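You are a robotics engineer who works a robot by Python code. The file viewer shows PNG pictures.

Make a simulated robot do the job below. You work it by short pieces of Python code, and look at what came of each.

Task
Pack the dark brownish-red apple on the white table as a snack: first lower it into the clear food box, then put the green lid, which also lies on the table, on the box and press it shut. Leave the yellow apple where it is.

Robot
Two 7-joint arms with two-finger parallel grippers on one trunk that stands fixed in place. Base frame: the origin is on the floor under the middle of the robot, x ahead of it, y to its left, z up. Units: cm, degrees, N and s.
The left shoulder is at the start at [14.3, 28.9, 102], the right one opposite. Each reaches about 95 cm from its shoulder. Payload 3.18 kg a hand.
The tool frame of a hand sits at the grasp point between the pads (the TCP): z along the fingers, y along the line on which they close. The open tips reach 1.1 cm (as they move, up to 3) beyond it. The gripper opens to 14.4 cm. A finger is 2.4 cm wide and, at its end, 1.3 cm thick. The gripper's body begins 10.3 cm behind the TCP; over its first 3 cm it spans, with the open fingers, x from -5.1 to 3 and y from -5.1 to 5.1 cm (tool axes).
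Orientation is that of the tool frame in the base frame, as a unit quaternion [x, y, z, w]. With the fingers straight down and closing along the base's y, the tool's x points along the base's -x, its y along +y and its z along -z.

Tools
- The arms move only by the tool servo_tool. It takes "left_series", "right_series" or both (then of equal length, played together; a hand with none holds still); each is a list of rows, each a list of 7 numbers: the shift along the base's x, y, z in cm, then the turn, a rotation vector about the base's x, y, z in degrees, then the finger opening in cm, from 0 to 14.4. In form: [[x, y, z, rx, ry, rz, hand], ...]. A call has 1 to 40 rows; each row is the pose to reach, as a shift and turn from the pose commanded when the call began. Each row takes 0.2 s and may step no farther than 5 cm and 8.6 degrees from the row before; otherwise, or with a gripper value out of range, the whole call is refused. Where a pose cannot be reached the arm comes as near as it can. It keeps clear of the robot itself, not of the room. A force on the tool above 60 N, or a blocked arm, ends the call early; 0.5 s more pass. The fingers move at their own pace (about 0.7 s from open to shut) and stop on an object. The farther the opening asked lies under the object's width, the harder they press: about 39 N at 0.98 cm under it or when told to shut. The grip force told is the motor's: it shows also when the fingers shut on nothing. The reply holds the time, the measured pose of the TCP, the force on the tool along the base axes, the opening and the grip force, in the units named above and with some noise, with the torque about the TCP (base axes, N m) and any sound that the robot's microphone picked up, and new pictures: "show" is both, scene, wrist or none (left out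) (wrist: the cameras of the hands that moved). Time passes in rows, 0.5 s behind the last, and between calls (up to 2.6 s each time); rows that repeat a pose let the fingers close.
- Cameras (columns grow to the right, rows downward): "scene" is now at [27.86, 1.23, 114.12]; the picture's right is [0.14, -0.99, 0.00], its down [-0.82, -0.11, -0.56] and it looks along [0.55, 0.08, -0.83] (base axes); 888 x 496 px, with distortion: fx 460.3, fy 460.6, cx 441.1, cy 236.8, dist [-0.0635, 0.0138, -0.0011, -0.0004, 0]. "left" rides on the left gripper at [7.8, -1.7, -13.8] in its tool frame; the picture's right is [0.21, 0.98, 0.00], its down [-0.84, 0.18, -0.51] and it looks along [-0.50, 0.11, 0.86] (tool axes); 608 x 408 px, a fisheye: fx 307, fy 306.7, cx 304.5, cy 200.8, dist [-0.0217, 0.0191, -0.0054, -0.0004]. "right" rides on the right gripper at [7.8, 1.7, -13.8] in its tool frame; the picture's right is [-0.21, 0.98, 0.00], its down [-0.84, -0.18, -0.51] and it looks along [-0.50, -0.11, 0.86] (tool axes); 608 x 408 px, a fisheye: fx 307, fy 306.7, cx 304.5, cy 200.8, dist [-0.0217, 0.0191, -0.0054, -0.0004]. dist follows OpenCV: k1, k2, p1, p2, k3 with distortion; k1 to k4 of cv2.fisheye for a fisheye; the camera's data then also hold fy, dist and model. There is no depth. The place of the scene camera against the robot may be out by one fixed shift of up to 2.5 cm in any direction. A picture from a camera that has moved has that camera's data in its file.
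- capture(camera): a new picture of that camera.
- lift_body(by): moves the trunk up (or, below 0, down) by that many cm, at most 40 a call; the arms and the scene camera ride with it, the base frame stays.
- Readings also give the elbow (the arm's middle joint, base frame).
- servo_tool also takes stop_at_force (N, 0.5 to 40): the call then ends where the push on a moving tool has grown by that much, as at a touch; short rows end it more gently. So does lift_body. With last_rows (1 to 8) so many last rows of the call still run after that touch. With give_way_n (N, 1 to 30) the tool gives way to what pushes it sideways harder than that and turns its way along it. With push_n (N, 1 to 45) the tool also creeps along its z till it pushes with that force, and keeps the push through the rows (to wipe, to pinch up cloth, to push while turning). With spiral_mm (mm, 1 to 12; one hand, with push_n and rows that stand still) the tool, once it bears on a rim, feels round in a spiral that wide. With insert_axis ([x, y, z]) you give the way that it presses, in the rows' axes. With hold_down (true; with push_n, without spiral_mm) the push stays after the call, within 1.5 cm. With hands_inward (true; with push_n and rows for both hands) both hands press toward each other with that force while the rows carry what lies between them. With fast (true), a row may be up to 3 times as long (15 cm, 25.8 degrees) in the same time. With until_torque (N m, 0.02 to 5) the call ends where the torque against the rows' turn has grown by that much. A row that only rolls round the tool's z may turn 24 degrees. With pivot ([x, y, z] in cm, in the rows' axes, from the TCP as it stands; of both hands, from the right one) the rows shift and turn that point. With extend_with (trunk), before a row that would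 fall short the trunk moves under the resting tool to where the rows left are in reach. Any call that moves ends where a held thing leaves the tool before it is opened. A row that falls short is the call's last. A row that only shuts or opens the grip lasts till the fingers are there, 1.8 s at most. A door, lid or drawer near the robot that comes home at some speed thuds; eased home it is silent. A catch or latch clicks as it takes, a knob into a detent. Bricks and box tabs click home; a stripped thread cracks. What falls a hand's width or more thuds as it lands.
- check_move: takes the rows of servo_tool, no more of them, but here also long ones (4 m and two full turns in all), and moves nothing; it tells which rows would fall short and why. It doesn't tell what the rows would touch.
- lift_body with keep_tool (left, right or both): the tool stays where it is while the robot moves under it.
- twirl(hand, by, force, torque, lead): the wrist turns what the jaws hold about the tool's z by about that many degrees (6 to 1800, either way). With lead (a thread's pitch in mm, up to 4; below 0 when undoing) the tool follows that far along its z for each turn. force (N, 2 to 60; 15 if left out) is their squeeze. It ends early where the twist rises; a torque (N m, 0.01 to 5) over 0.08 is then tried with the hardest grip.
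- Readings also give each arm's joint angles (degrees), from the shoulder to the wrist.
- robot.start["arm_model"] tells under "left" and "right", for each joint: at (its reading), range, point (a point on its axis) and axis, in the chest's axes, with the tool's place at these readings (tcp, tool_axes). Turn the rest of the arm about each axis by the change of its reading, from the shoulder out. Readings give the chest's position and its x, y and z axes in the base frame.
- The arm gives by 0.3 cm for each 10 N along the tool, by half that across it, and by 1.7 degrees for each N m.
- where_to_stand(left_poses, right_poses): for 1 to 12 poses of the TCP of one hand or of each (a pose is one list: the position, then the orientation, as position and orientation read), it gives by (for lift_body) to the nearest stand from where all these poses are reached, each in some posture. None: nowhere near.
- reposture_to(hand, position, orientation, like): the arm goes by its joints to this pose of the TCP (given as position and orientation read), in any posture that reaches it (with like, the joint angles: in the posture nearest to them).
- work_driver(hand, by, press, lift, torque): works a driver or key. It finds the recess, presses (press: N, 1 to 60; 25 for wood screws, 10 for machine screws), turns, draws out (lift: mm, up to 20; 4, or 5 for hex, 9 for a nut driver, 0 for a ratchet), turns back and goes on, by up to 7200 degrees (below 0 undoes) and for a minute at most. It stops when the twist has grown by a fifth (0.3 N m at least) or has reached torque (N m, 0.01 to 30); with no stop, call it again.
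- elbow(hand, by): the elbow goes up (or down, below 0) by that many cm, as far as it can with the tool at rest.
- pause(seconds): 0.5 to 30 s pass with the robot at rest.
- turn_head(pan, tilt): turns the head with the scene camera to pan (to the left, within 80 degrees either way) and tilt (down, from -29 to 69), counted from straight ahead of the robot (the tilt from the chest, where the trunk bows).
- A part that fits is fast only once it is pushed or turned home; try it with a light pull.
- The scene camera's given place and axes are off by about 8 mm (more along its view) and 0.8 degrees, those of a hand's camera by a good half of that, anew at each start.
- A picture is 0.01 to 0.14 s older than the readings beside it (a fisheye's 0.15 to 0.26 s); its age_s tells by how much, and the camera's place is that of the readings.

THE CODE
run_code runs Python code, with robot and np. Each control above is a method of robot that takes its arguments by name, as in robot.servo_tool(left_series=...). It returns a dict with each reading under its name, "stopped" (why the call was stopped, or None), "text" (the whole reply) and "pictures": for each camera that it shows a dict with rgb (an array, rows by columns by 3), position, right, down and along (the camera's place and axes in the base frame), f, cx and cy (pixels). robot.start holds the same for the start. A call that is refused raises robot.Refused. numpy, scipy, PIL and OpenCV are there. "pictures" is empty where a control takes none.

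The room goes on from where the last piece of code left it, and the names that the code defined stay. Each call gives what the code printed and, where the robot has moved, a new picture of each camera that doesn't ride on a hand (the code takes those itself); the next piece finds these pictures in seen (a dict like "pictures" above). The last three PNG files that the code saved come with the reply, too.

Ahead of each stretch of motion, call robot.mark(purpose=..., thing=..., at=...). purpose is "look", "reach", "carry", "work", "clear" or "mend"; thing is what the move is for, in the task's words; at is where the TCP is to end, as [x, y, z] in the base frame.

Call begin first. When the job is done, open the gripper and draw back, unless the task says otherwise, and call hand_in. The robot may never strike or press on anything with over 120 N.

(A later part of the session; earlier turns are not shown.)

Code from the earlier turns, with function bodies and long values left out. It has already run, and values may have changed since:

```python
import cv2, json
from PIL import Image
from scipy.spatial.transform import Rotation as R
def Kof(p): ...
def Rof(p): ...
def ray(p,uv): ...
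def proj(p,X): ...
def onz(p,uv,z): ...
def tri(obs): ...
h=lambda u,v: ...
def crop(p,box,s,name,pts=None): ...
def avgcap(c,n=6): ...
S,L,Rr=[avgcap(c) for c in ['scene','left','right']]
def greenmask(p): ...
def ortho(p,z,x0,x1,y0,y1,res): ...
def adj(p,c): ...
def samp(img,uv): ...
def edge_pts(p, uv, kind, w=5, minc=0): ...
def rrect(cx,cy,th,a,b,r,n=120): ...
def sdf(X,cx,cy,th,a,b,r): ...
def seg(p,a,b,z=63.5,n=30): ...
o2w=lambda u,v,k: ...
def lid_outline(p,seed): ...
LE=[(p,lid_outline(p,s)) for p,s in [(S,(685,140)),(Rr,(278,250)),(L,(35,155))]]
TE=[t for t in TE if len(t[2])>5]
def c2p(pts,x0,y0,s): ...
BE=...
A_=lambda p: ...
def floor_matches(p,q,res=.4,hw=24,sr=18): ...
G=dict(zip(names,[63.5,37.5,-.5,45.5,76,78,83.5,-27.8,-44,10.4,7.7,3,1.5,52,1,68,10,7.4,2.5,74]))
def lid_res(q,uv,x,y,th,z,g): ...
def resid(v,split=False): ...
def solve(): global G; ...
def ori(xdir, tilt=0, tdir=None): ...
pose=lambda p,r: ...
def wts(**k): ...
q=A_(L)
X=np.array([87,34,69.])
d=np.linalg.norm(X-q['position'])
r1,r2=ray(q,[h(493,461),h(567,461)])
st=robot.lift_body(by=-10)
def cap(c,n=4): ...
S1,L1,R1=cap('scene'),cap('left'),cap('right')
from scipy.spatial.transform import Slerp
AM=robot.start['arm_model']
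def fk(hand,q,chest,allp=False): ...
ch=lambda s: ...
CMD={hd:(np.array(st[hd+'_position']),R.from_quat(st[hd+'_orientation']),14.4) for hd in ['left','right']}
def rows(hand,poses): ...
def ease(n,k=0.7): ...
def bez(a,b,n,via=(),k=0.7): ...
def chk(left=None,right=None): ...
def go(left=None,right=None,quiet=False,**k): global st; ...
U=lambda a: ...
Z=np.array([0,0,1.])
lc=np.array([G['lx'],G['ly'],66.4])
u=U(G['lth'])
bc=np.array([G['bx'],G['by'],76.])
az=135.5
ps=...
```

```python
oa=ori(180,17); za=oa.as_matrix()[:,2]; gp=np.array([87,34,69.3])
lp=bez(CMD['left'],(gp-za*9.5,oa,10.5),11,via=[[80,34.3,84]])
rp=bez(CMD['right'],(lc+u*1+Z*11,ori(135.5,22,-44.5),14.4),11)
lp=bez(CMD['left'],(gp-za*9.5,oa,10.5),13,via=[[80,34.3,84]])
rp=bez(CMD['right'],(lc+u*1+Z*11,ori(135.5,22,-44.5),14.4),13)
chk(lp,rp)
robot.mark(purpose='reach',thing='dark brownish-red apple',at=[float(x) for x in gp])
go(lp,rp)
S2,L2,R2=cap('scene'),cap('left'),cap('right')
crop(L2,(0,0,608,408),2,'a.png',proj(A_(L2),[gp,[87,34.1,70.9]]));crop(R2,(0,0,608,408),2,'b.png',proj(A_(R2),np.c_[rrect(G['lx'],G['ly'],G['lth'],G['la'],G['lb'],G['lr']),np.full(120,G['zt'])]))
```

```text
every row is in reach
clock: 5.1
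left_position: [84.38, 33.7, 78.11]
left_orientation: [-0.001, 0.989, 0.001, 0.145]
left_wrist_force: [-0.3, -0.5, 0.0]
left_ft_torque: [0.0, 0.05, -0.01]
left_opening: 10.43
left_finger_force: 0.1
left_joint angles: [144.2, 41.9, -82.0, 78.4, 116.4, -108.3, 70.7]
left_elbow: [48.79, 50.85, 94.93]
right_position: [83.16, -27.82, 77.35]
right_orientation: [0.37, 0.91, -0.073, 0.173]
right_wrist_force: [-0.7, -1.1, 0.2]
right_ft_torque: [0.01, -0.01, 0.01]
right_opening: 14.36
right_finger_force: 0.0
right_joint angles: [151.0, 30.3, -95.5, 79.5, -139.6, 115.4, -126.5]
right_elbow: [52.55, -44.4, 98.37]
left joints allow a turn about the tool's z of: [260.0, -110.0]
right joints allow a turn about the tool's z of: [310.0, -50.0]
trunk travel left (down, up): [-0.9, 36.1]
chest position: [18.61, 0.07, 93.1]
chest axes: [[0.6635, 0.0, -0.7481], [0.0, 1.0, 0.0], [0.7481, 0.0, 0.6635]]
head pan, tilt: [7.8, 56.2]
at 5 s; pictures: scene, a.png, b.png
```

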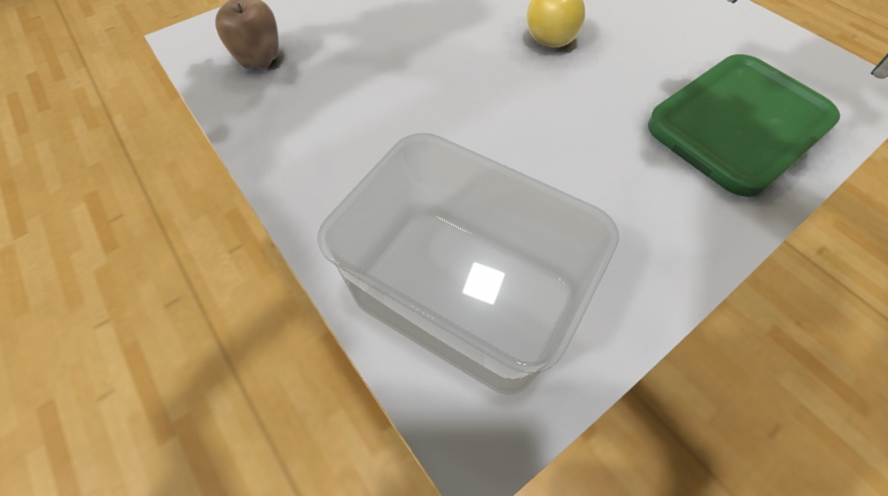

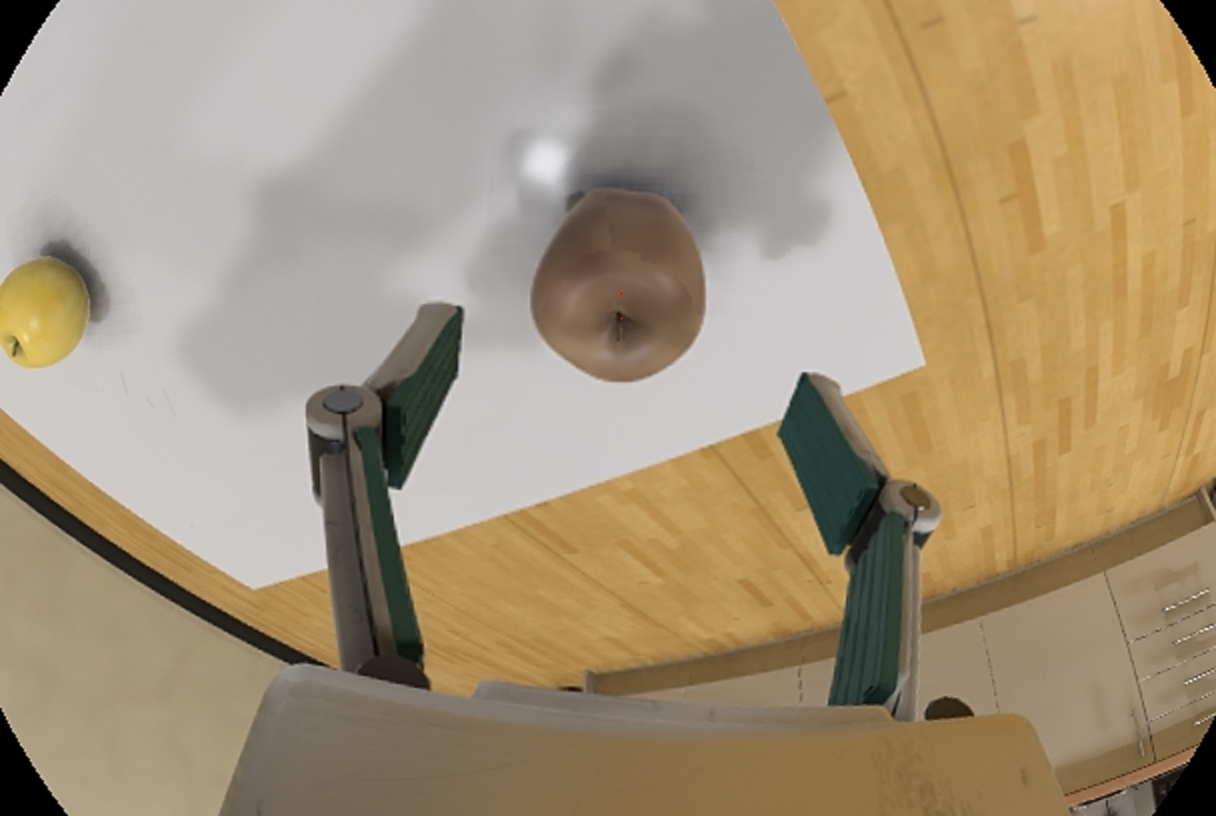

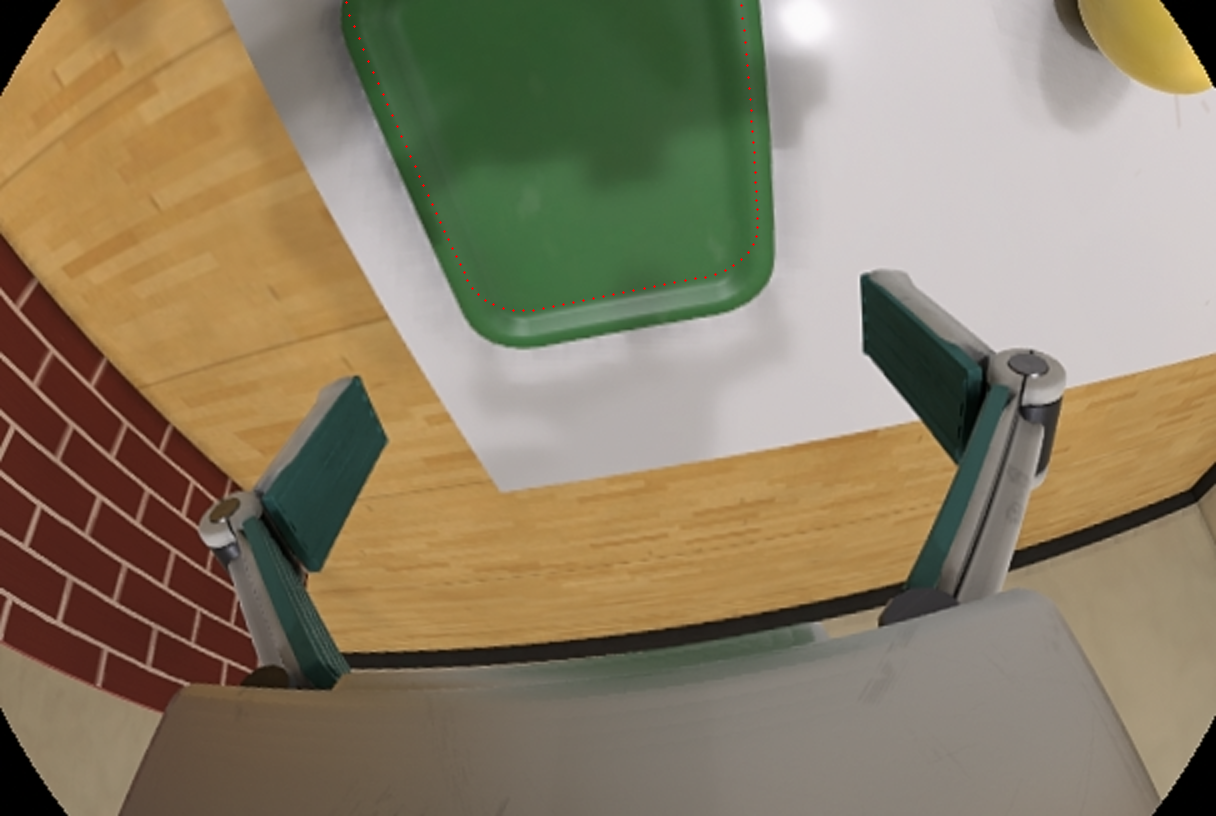

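```python
def sync(*hs):
    for hd in hs: CMD[hd]=(np.array(st[hd+'_position']),R.from_quat(st[hd+'_orientation']),CMD[hd][2])
print(tri([(A_(L2),h(619,292)),(A_(L),h(530,461)),(A_(S2),h(493,55)),(A_(R1),h(1100,503))]))
q=A_(L2); d=np.linalg.norm(gp-q['position']); r1,r2=ray(q,[h(532,285),h(705,305)]); print('dia',d*np.arccos(r1@r2))
sync('left')
gp=np.array([86.9,33.95,69.3])
lp=bez(CMD['left'],(gp,oa,9.5),6)
lp+=[(gp,oa,9.5),(gp,oa,6.3)]
go(lp)
L3=cap('left',1); crop(L3,(0,0,608,408),2,'a.png')
```

```text
(array([87.19, 34.08, 68.6 ]), [array([ 1.6, -2.6]), array([ 0.4, -0.3]), array([ 1. , -0.5]), array([0.1, 1.1])])
dia 7.127838750893067
clock: 7.3
left_position: [86.8, 34.15, 69.51]
left_orientation: [0.002, 0.989, 0.001, 0.147]
left_wrist_force: [0.4, -0.8, 0.2]
left_mean force: [0.09, -0.18, -0.03]
left_ft_torque: [0.03, 0.01, -0.01]
left_opening: 6.85
left_finger_force: 16.1
left_joint angles: [135.0, 40.1, -80.9, 74.0, 106.1, -98.3, 63.4]
left_elbow: [50.0, 49.88, 90.32]
right_position: [83.15, -27.82, 77.32]
right_orientation: [0.369, 0.91, -0.072, 0.175]
right_wrist_force: [-0.9, 0.9, -0.7]
right_mean force: [0.14, -0.05, 0.22]
right_ft_torque: [0.0, 0.03, 0.0]
right_opening: 14.39
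right_finger_force: 0.1
right_joint angles: [150.9, 30.4, -95.4, 79.7, -139.7, 115.3, -126.4]
right_elbow: [52.2, -44.7, 98.54]
left joints allow a turn about the tool's z of: [240.0, -110.0]
trunk travel left (down, up): [-0.9, 36.1]
chest position: [18.61, 0.07, 93.1]
chest axes: [[0.6635, 0.0, -0.7482], [0.0, 1.0, 0.0], [0.7482, 0.0, 0.6635]]
head pan, tilt: [7.8, 56.2]
at 7 s; pictures: scene, a.png
```

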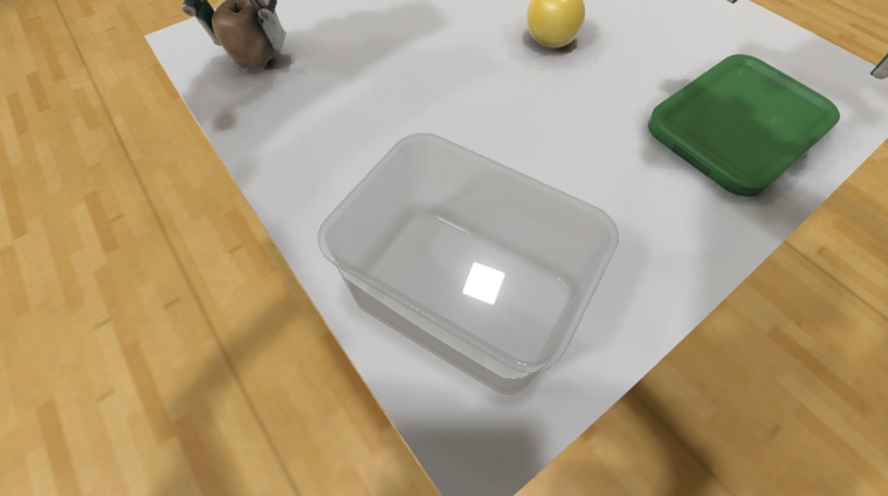

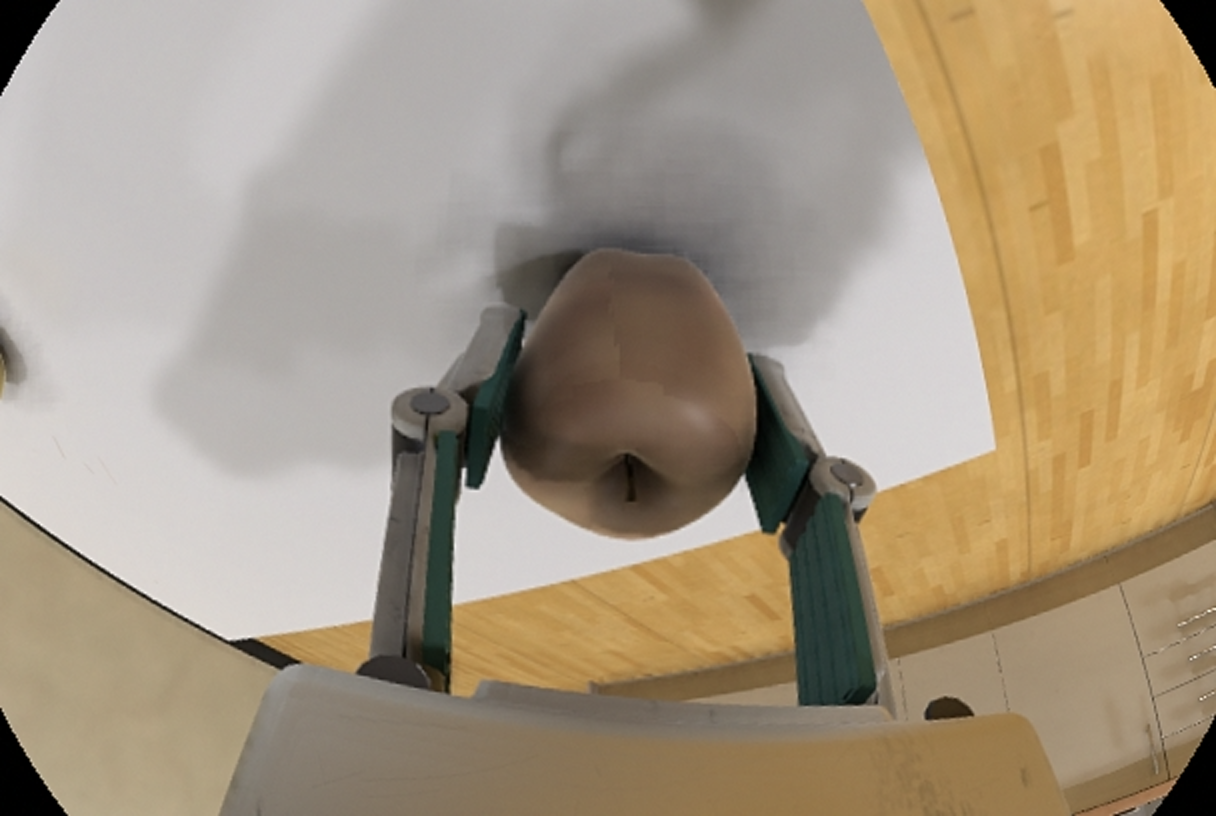

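```python
sync('left')
ob=ori(155.7,17); tgt=np.array([G['bx']+.2,G['by'],79.])
lp=bez(CMD['left'],(tgt,ob,6.3),18,via=[[85,33,90],[56.6,3,90],[56.6,3,88]])
for p,r,g in lp: print(p, round(sdf(p[None],G['bx'],G['by'],G['bth'],G['ba'],G['bb'],G['br'])[0],1))
chk(lp)
robot.mark(purpose='carry',thing='dark brownish-red apple',at=[56.6,3.1,69.8])
go(lp)
S4,L4=cap('scene'),cap('left')
rim=lambda:np.c_[rrect(G['bx'],G['by'],G['bth'],G['ba'],G['bb'],G['br']),np.full(120,G['bz'])]
crop(L4,(0,0,608,408),2,'a.png',proj(A_(L4),rim()))
```

```text
[86.55 33.96 71.32] 32.4
[85.9  33.36 73.82] 31.5
[84.63 32.12 76.66] 29.8
[82.62 30.1  79.52] 26.9
[79.86 27.29 82.15] 23.0
[76.51 23.83 84.34] 18.2
[72.81 19.99 85.99] 12.9
[69.07 16.09 87.05] 7.6
[65.59 12.45 87.53] 2.7
[62.61  9.33 87.48] -1.4
[60.27  6.88 86.98] -4.6
[58.6   5.14 86.1 ] -6.0
[57.55  4.04 84.95] -6.5
[56.96  3.43 83.63] -6.8
[56.7   3.16 82.25] -6.9
[56.6   3.08 80.93] -6.9
[56.58  3.07 79.8 ] -7.0
[56.58  3.07 79.  ] -7.0
every row is in reach
Traceback (most recent call last):
  File "code13", line 8, in <module>
    go(lp)
    ~~^^^^
  File "code9", line 40, in go
    st=robot.servo_tool(**k)
Refused: row 6 steps farther than a row can; nothing moved
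at 7 s; pictures: scene
```

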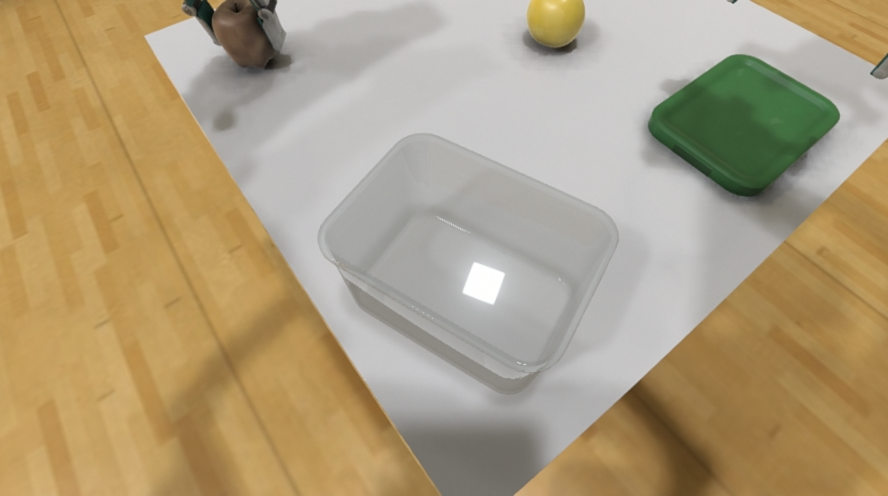

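```python
lp=bez(CMD['left'],(tgt,ob,6.3),23,via=[[85,33,88],[56.6,3,88],[56.6,3,86]])
go(lp)
S4,L4=cap('scene'),cap('left')
rim=lambda:np.c_[rrect(G['bx'],G['by'],G['bth'],G['ba'],G['bb'],G['br']),np.full(120,G['bz'])]
crop(L4,(0,0,608,408),2,'a.png',proj(A_(L4),rim()))
```

```text
clock: 12.4
left_position: [56.35, 3.04, 79.02]
left_orientation: [0.205, 0.967, -0.033, 0.146]
left_wrist_force: [0.4, 0.5, -1.2]
left_ft_torque: [-0.01, -0.01, -0.01]
left_opening: 6.85
left_finger_force: 15.9
left_joint angles: [151.2, 21.6, -81.1, 122.8, 126.3, -111.1, 114.0]
left_elbow: [54.36, 39.65, 99.22]
right_position: [83.16, -27.82, 77.31]
right_orientation: [0.369, 0.91, -0.072, 0.175]
right_wrist_force: [0.2, -0.8, 0.0]
right_ft_torque: [0.02, -0.01, 0.01]
right_opening: 14.36
right_finger_force: 0.0
right_joint angles: [151.6, 30.5, -95.4, 79.8, -139.7, 115.6, -126.5]
right_elbow: [52.22, -44.62, 98.25]
left joints allow a turn about the tool's z of: [320.0, -70.0]
trunk travel left (down, up): [-0.9, 36.1]
chest position: [18.8, -0.07, 92.76]
chest axes: [[0.6573, 0.0, -0.7537], [0.0, 1.0, 0.0], [0.7537, 0.0, 0.6573]]
head pan, tilt: [7.8, 56.2]
at 12 s; pictures: scene, a.png
```

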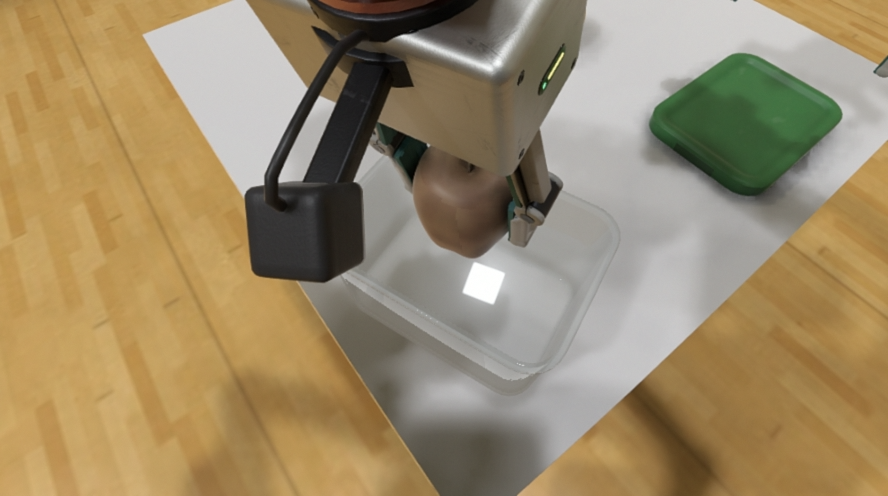

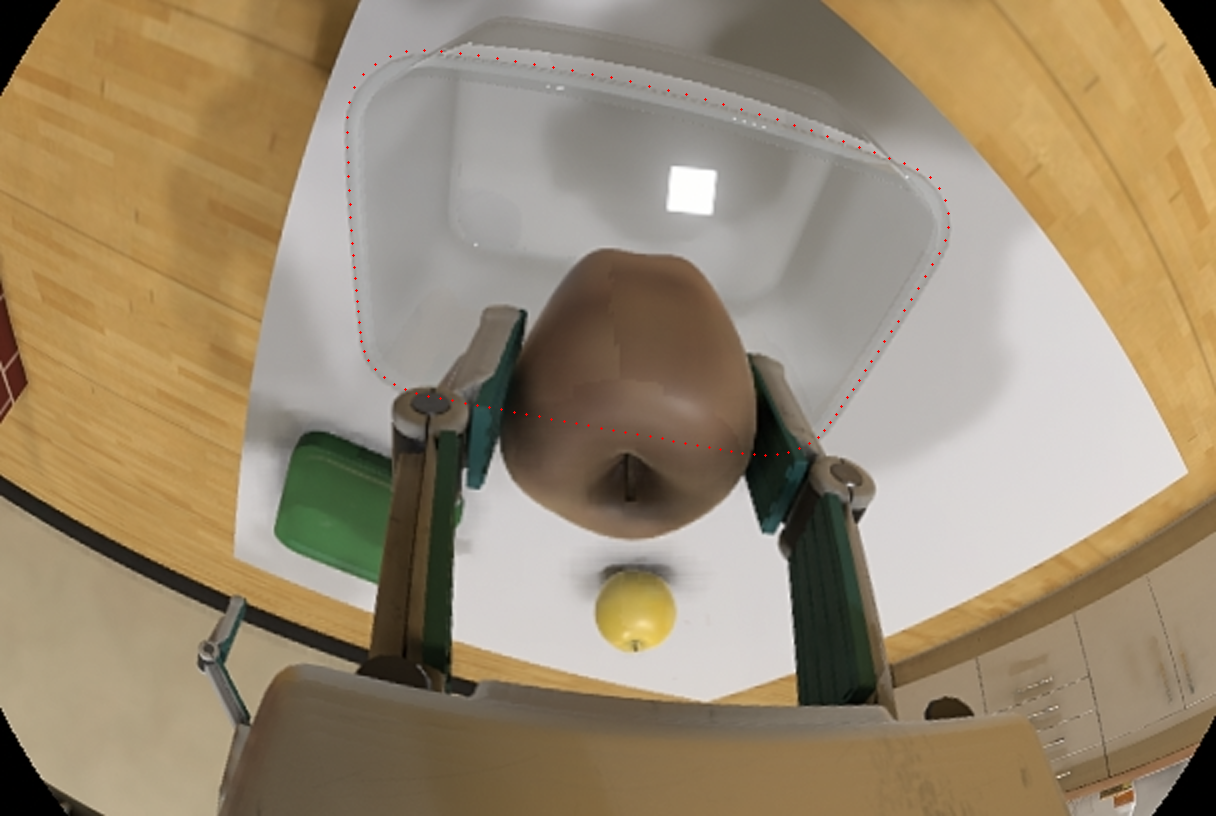

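```python
sync('left')
p0=CMD['left'][0]
go(bez(CMD['left'],(np.array([56.5,3.05,71.2]),ob,6.3),5),quiet=True)
print(st['left_position'],st['left_wrist_force'],st['stopped'])
go(bez(CMD['left'],(np.array([56.5,3.05,69.2]),ob,6.3),8,k=0),stop_at_force=2.5)
L5=cap('left'); crop(L5,(0,0,608,408),2,'a.png',proj(A_(L5),rim()))
```

```text
[56.48, 3.02, 71.13] [0.0, -0.2, -1.9] None
clock: 15.8
left_position: [56.61, 3.14, 69.81]
left_orientation: [0.21, 0.966, -0.032, 0.146]
left_wrist_force: [-0.1, 0.1, -1.9]
left_ft_torque: [-0.01, 0.02, -0.01]
left_opening: 6.85
left_finger_force: 16.6
left_joint angles: [139.5, 21.9, -86.1, 125.8, 111.2, -109.0, 113.9]
left_elbow: [55.03, 39.95, 91.99]
right_position: [83.15, -27.82, 77.32]
right_orientation: [0.369, 0.91, -0.072, 0.175]
right_wrist_force: [0.3, 0.2, 0.2]
right_ft_torque: [0.01, 0.05, 0.02]
right_opening: 14.38
right_finger_force: 0.0
right_joint angles: [151.5, 30.5, -95.4, 79.8, -139.7, 115.6, -126.5]
right_elbow: [52.22, -44.62, 98.25]
left joints allow a turn about the tool's z of: [310.0, -60.0]
trunk travel left (down, up): [-0.8, 36.2]
chest position: [18.77, -0.07, 92.79]
chest axes: [[0.6582, 0.0, -0.7528], [0.0, 1.0, 0.0], [0.7528, 0.0, 0.6582]]
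head pan, tilt: [7.8, 56.2]
stopped in row 7 (left hand): the force on the tool changed by as much as was asked; the commanded pose now lies on the row's line, as far along as the tool got
at 16 s; pictures: scene, a.png
```

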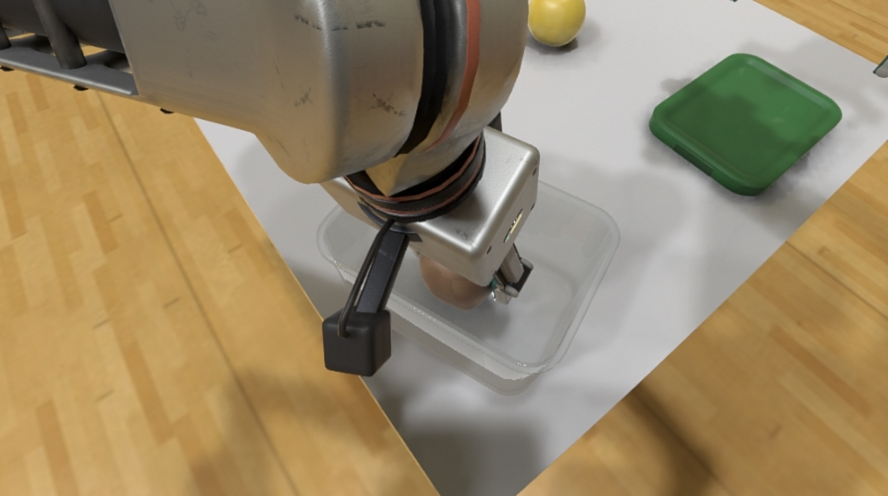

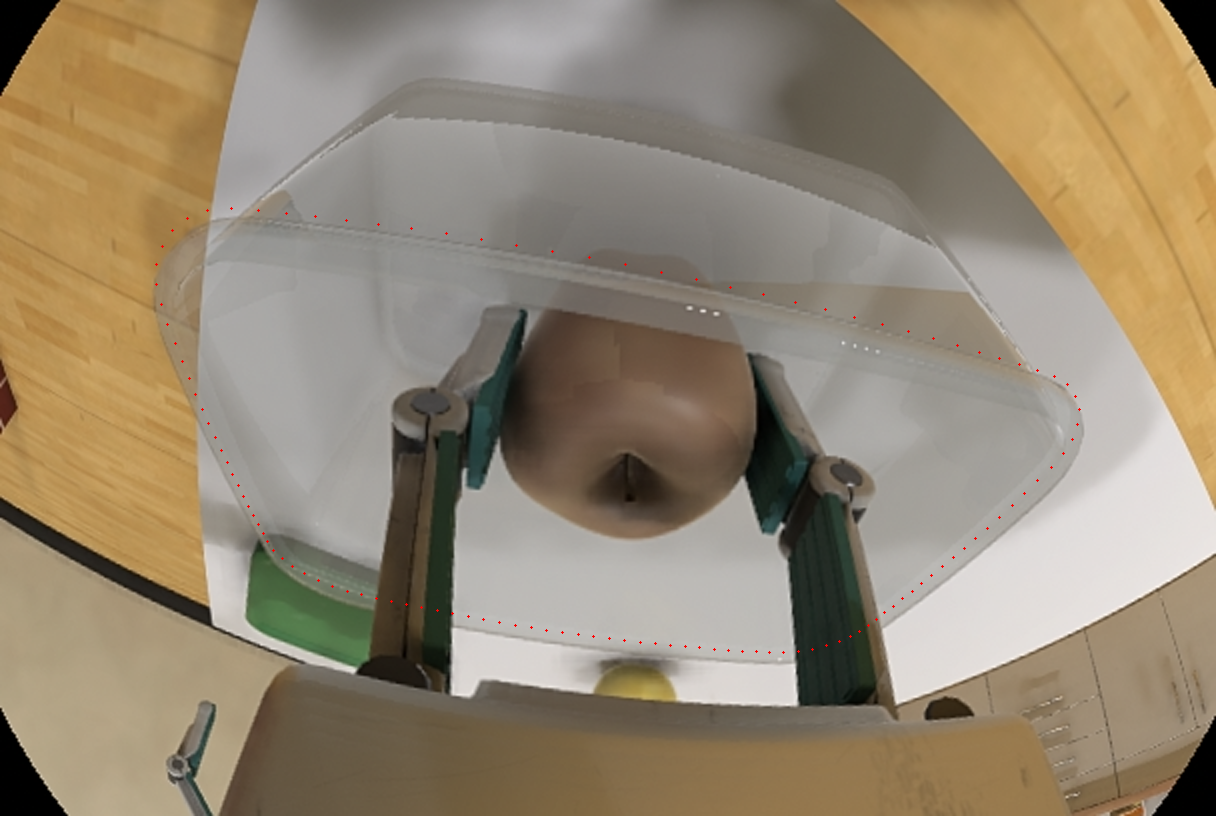

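```python
def auto_table(p):
    q=A_(p); e1=U(G['tth']); e2=U(G['tth']-90); a=np.array([G['ax'],G['ay'],G['zt']])
    B,C=a+e1*G['ta'],a+e2*G['tb']; D=B+e2*G['tb']; out=[]
    for e,(s,t,nin) in enumerate([(a,B,e2),(a,C,e1),(B,D,-e1),(C,D,-e2)]):
        X=np.linspace(s,t,200)[3:-3]; c=(X-q['position'])@Rof(q); X=X[np.hypot(c[:,0],c[:,1])<c[:,2]*(1.6 if p['model']=='fisheye' else 1.25)]
        if len(X)<5: continue
        uv=proj(q,X); ni=proj(q,X+nin*.3)-uv; t_=np.gradient(uv,axis=0); n=np.c_[t_[:,1],-t_[:,0]]; n/=np.linalg.norm(n,axis=1,keepdims=True); n*=np.sign((n*ni).sum(1))[:,None]
        ci=np.stack([samp(p['f32'][...,k],uv+n*6) for k in range(3)],1); co=np.stack([samp(p['f32'][...,k],uv-n*6) for k in range(3)],1)
        ok=(abs(ci[:,0]-ci[:,2])<14)&(ci.mean(1)>110)&(co[:,0]-co[:,2]>40)
        Xr=onz(q,uv,G['bz']); ok&=np.min([sdf(onz(q,uv,z),G['bx'],G['by'],G['bth'],G['ba'],G['bb'],G['br']) for z in (66,70,G['bz'])],0)>.5
        pts=edge_pts(p,uv,'table',4,8)
        if len(pts)==0 or ok.sum()<3: continue
        idx=np.linalg.norm(pts[:,None]-uv[None],axis=2).argmin(1); pts=pts[ok[idx]]
        keep=[]
        for k in pts:
            if not keep or np.linalg.norm(k-keep[-1])>15: keep.append(k)
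        if len(keep)>=2: out.append((p,e,np.array(keep)))
    return out
for p in [S1,S2,L1,L2,L4,L5,R1,R2]:
    t=auto_table(p); TE+=t; print(p['cam'],[(k[1],len(k[2])) for k in t])
LE+=[(S2,lid_outline(S2,(740,120))[::2]),(R1,lid_outline(R1,(275,280))[::2]),(R2,lid_outline(R2,(290,80))[::3])]
LE.append((L4,c2p([(315,432),(296,443),(284,485),(275,523),(281,542),(330,563),(370,579),(360,446)],0,0,2)))
BE+=[(L4,c2p([(346,150),(350,250),(358,340),(375,378),(352,95),(385,61),(950,225),(938,187),(905,318),(860,388),(830,430)],0,0,2)),
(L5,c2p([(153,290),(172,240),(215,219),(180,375),(235,490),(500,633),(600,647),(720,660),(770,661),(950,573),(1050,488),(1083,430),(1062,385)],0,0,2)),
(S1,c2p([(845,265),(890,276),(1020,332),(1190,408),(1228,437),(1239,475),(1222,525),(1170,630),(1125,715),(1095,741),(634,475),(645,445),(720,362),(795,283),(650,513)],0,0,2))]
solve()
crop(R2,(150,0,420,200),5,'a.png');crop(L4,(120,200,250,310),8,'b.png');crop(L5,(60,80,260,320),5,'c.png',proj(A_(L5),rim()))
```

```text
scene [(0, 33), (1, 30), (2, 5), (3, 3)]
scene [(0, 30), (1, 29), (2, 5), (3, 8)]
left [(0, 26)]
left [(0, 12), (2, 19), (3, 10)]
left [(0, 14), (1, 18), (2, 14), (3, 12)]
left [(0, 9), (1, 11), (2, 11), (3, 2)]
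right [(0, 17), (1, 23), (2, 5), (3, 3)]
right [(1, 17), (3, 16)]
{'scene': array([-0.49, -0.16,  0.11, -0.88, -0.85, -0.41]), 'left': array([-0.49, -0.15,  0.15, -0.43, -0.43, -1.07]), 'right': array([-0.12, -0.15,  0.2 ,  0.11,  0.56, -0.22])}
{'zt': (64.15, 0.13), 'ax': (37.67, 0.06), 'ay': (0.35, 0.1), 'tth': (44.74, 0.05), 'ta': (75.43, 0.06), 'tb': (79.09, 0.1), 'lx': (83.08, 0.07), 'ly': (-27.76, 0.11), 'lth': (-44.81, 0.2), 'la': (10.23, 0.06), 'lb': (7.44, 0.03), 'lr': (2.97, 0.1), 'lh': (2.37, 0.08), 'bx': (56.31, 0.06), 'by': (2.84, 0.11), 'bth': (65.52, 0.19), 'ba': (9.61, 0.02), 'bb': (7.26, 0.03), 'br': (2.7, 0.09), 'bz': (74.33, 0.13)}
{'prior': 1.22, 'T0scene0': 0.19, 'T1scene1': 0.07, 'T2scene2': 0.16, 'T3scene3': 0.13, 'T4left0': 0.42, 'T5left2': 0.31, 'T6left3': 0.57, 'T7right0': 0.27, 'T8right1': 0.17, 'T9right2': 0.28, 'T10right3': 0.14, 'T11scene0': 0.29, 'T12scene1': 0.2, 'T13scene2': 0.8, 'T14scene3': 0.48, 'T15scene0': 0.38, 'T16scene1': 0.11, 'T17scene2': 0.12, 'T18scene3': 0.15, 'T19left0': 0.12, 'T20left0': 0.22, 'T21left2': 0.61, 'T22left3': 2.0, 'T23left0': 0.12, 'T24left1': 0.08, 'T25left2': 0.36, 'T26left3': 0.82, 'T27left0': 0.15, 'T28left1': 0.26, 'T29left2': 0.37, 'T30left3': 0.62, 'T31right0': 0.28, 'T32right1': 0.34, 'T33right2': 0.38, 'T34right3': 1.07, 'T35right1': 0.47, 'T36right3': 0.43, 'L0': 0.22, 'L1': 0.22, 'L2': 0.3, 'L3': 0.41, 'L4': 0.48, 'L5': 0.63, 'L6': 1.18, 'B0': 0.85, 'B1': 1.24, 'B2': 0.78, 'B3': 0.69, 'B4': 1.12, 'B5': 0.87, 'F0': 1.04, 'F1': 0.64, 'F2': 0.43}
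at 16 s; pictures: a.png, b.png, c.png
```

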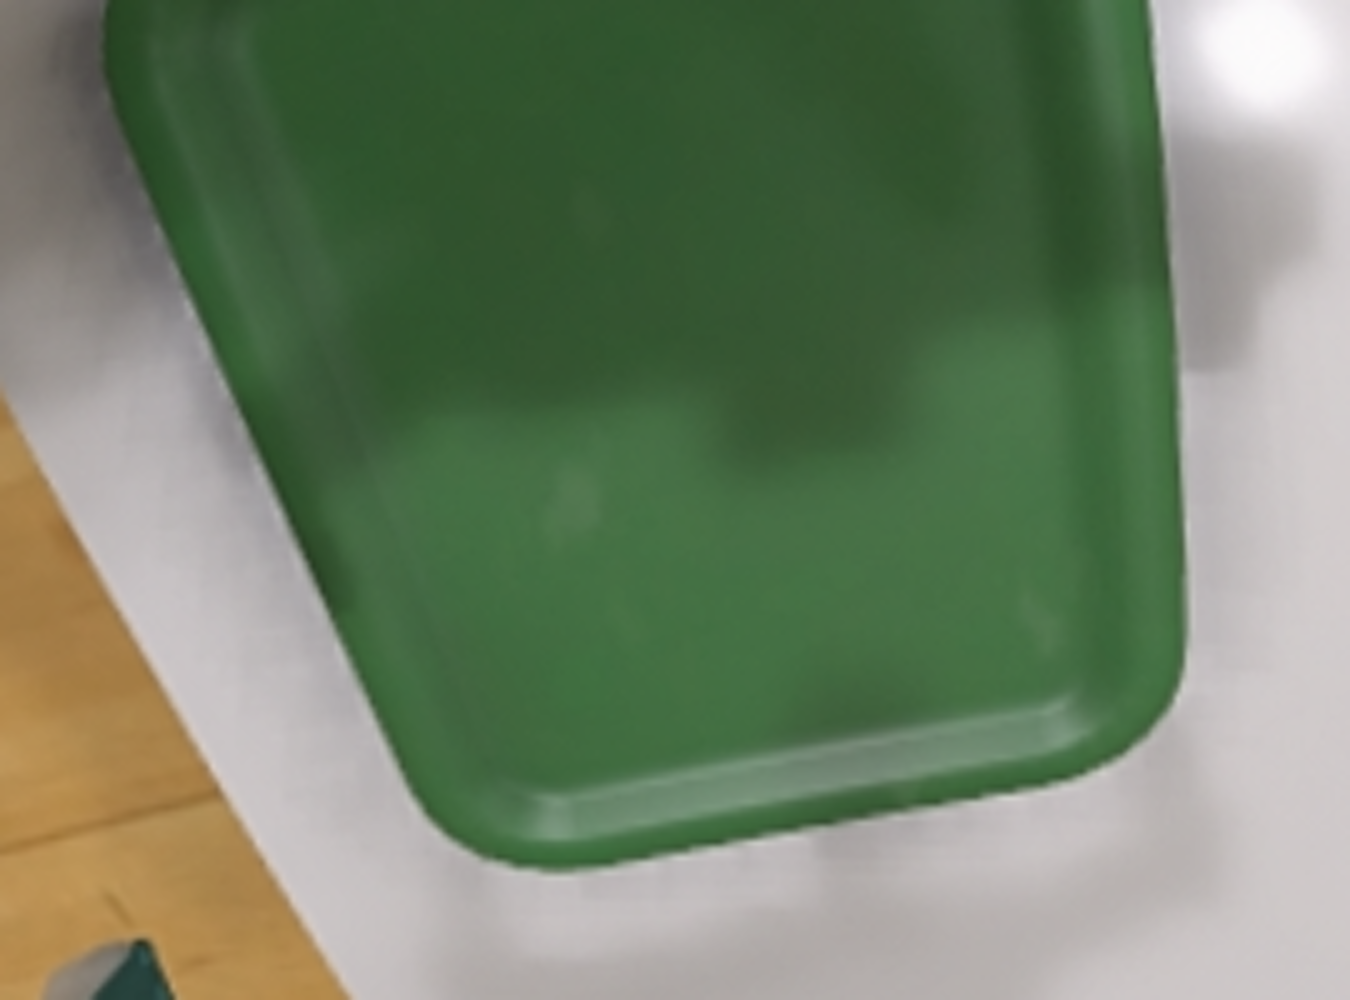

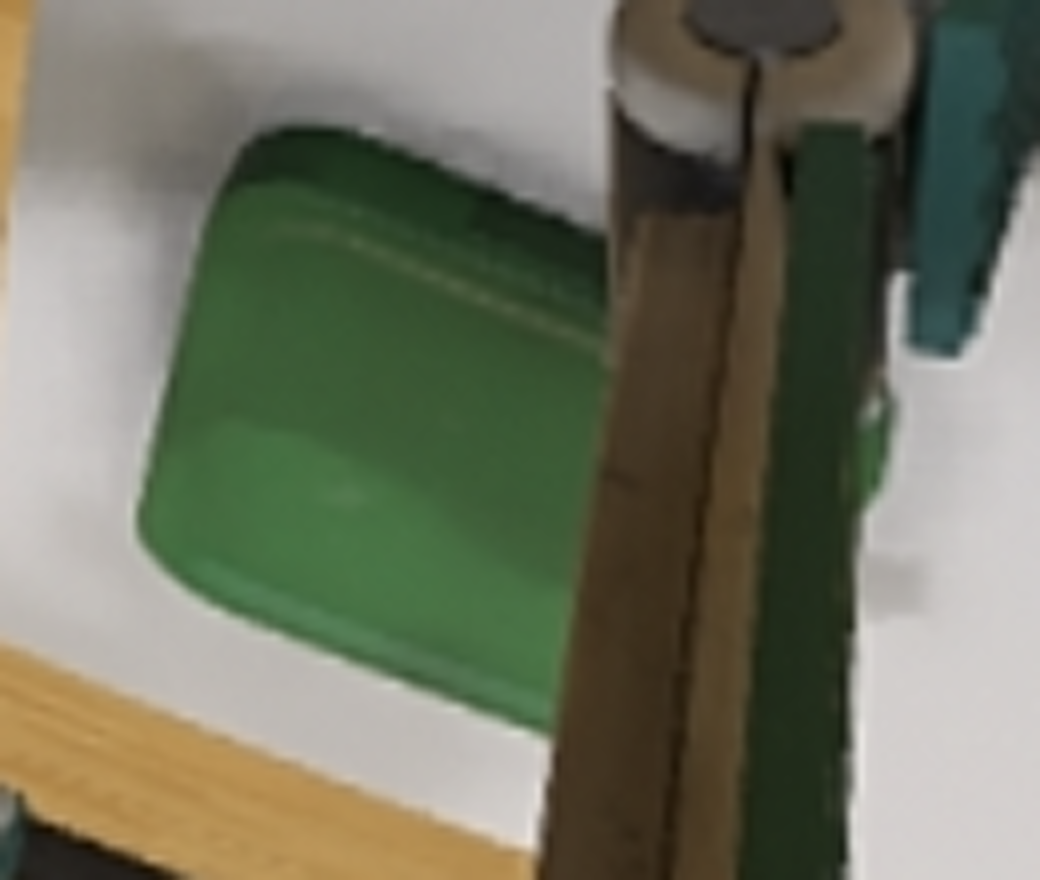

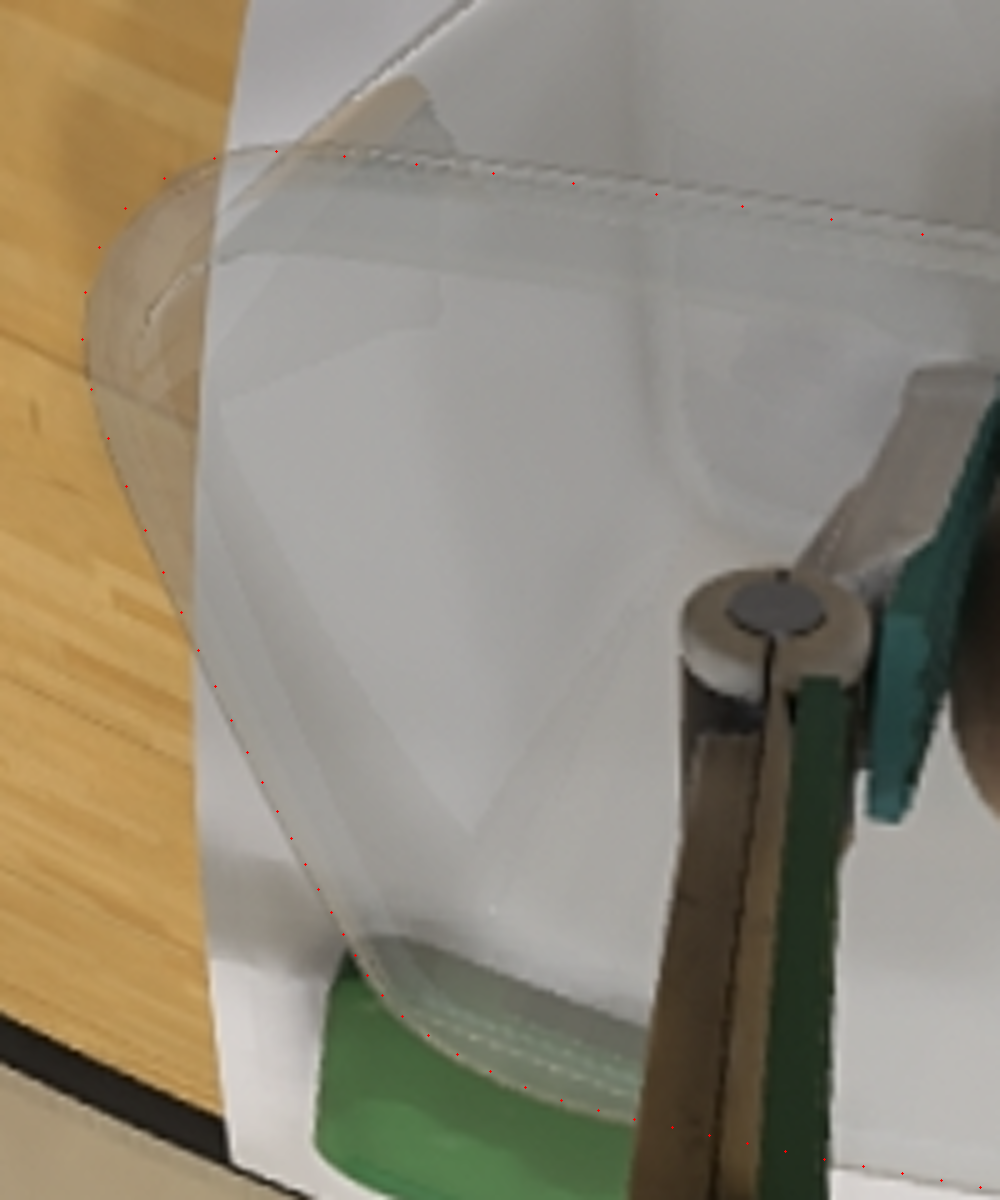

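```python
def tile(items,s,name):
    ims=[cv2.resize(np.ascontiguousarray(p['rgb'][y:y+hh,x:x+w]),None,fx=s,fy=s,interpolation=cv2.INTER_CUBIC) for p,x,y,w,hh in items]
    Image.fromarray(np.hstack(ims)).save(name)
tile([(L,150,145,60,70),(L,405,190,60,70)],10,'a.png')
tile([(R2,145,175,60,70),(R2,415,125,60,70)],10,'b.png')
tile([(L2,190,140,60,70),(L2,375,175,60,70)],10,'c.png')
sync('left','right')
lc=np.array([G['lx'],G['ly'],66.9]); u=U(G['lth']); bc=np.array([G['bx'],G['by'],77.]); az=135.2
for pull in [8,10,12]:
    ps=[(np.array([56.4,3,81]),ori(155.7,15),7),(lc-u*(11.5+pull)+Z*14,ori(az),7.2),(lc-u*(11.5+pull),ori(az),7.2),(lc-u*(11.5+pull)+Z*14,ori(az),7.2)]
    chk(left=ps,right=[(lc+u*9+Z*10,ori(az,22,-44.5),7.2),(lc+u*13,ori(az,22,-44.5),7.2),(lc+u*(11.3-pull),ori(az),7.2),(lc+u*(11.3-pull)+Z*14,ori(az),7.2)])
```

```text
left hand would fall short: row 2, 3, 4 (row 2: the arm would meet the robot's body; short by 3.9 cm and 4.0 degrees; no clear posture reaches the last pose from here; it does with the tool turned by [-11.0, -11.0, 0.0] degrees about the base axes; with extend_with the robot looks for a place from which the rows are in reach)
left hand would fall short: row 2, 3, 4 (row 2: the arm would meet the robot's body; short by 2.1 cm and 3.0 degrees; no clear posture reaches the last pose from here; it does with the tool turned by [0.0, -15.0, 0.0] degrees about the base axes; with extend_with the robot looks for a place from which the rows are in reach)
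every row is in reach
at 16 s; pictures: scene, a.png, b.png, c.png
```

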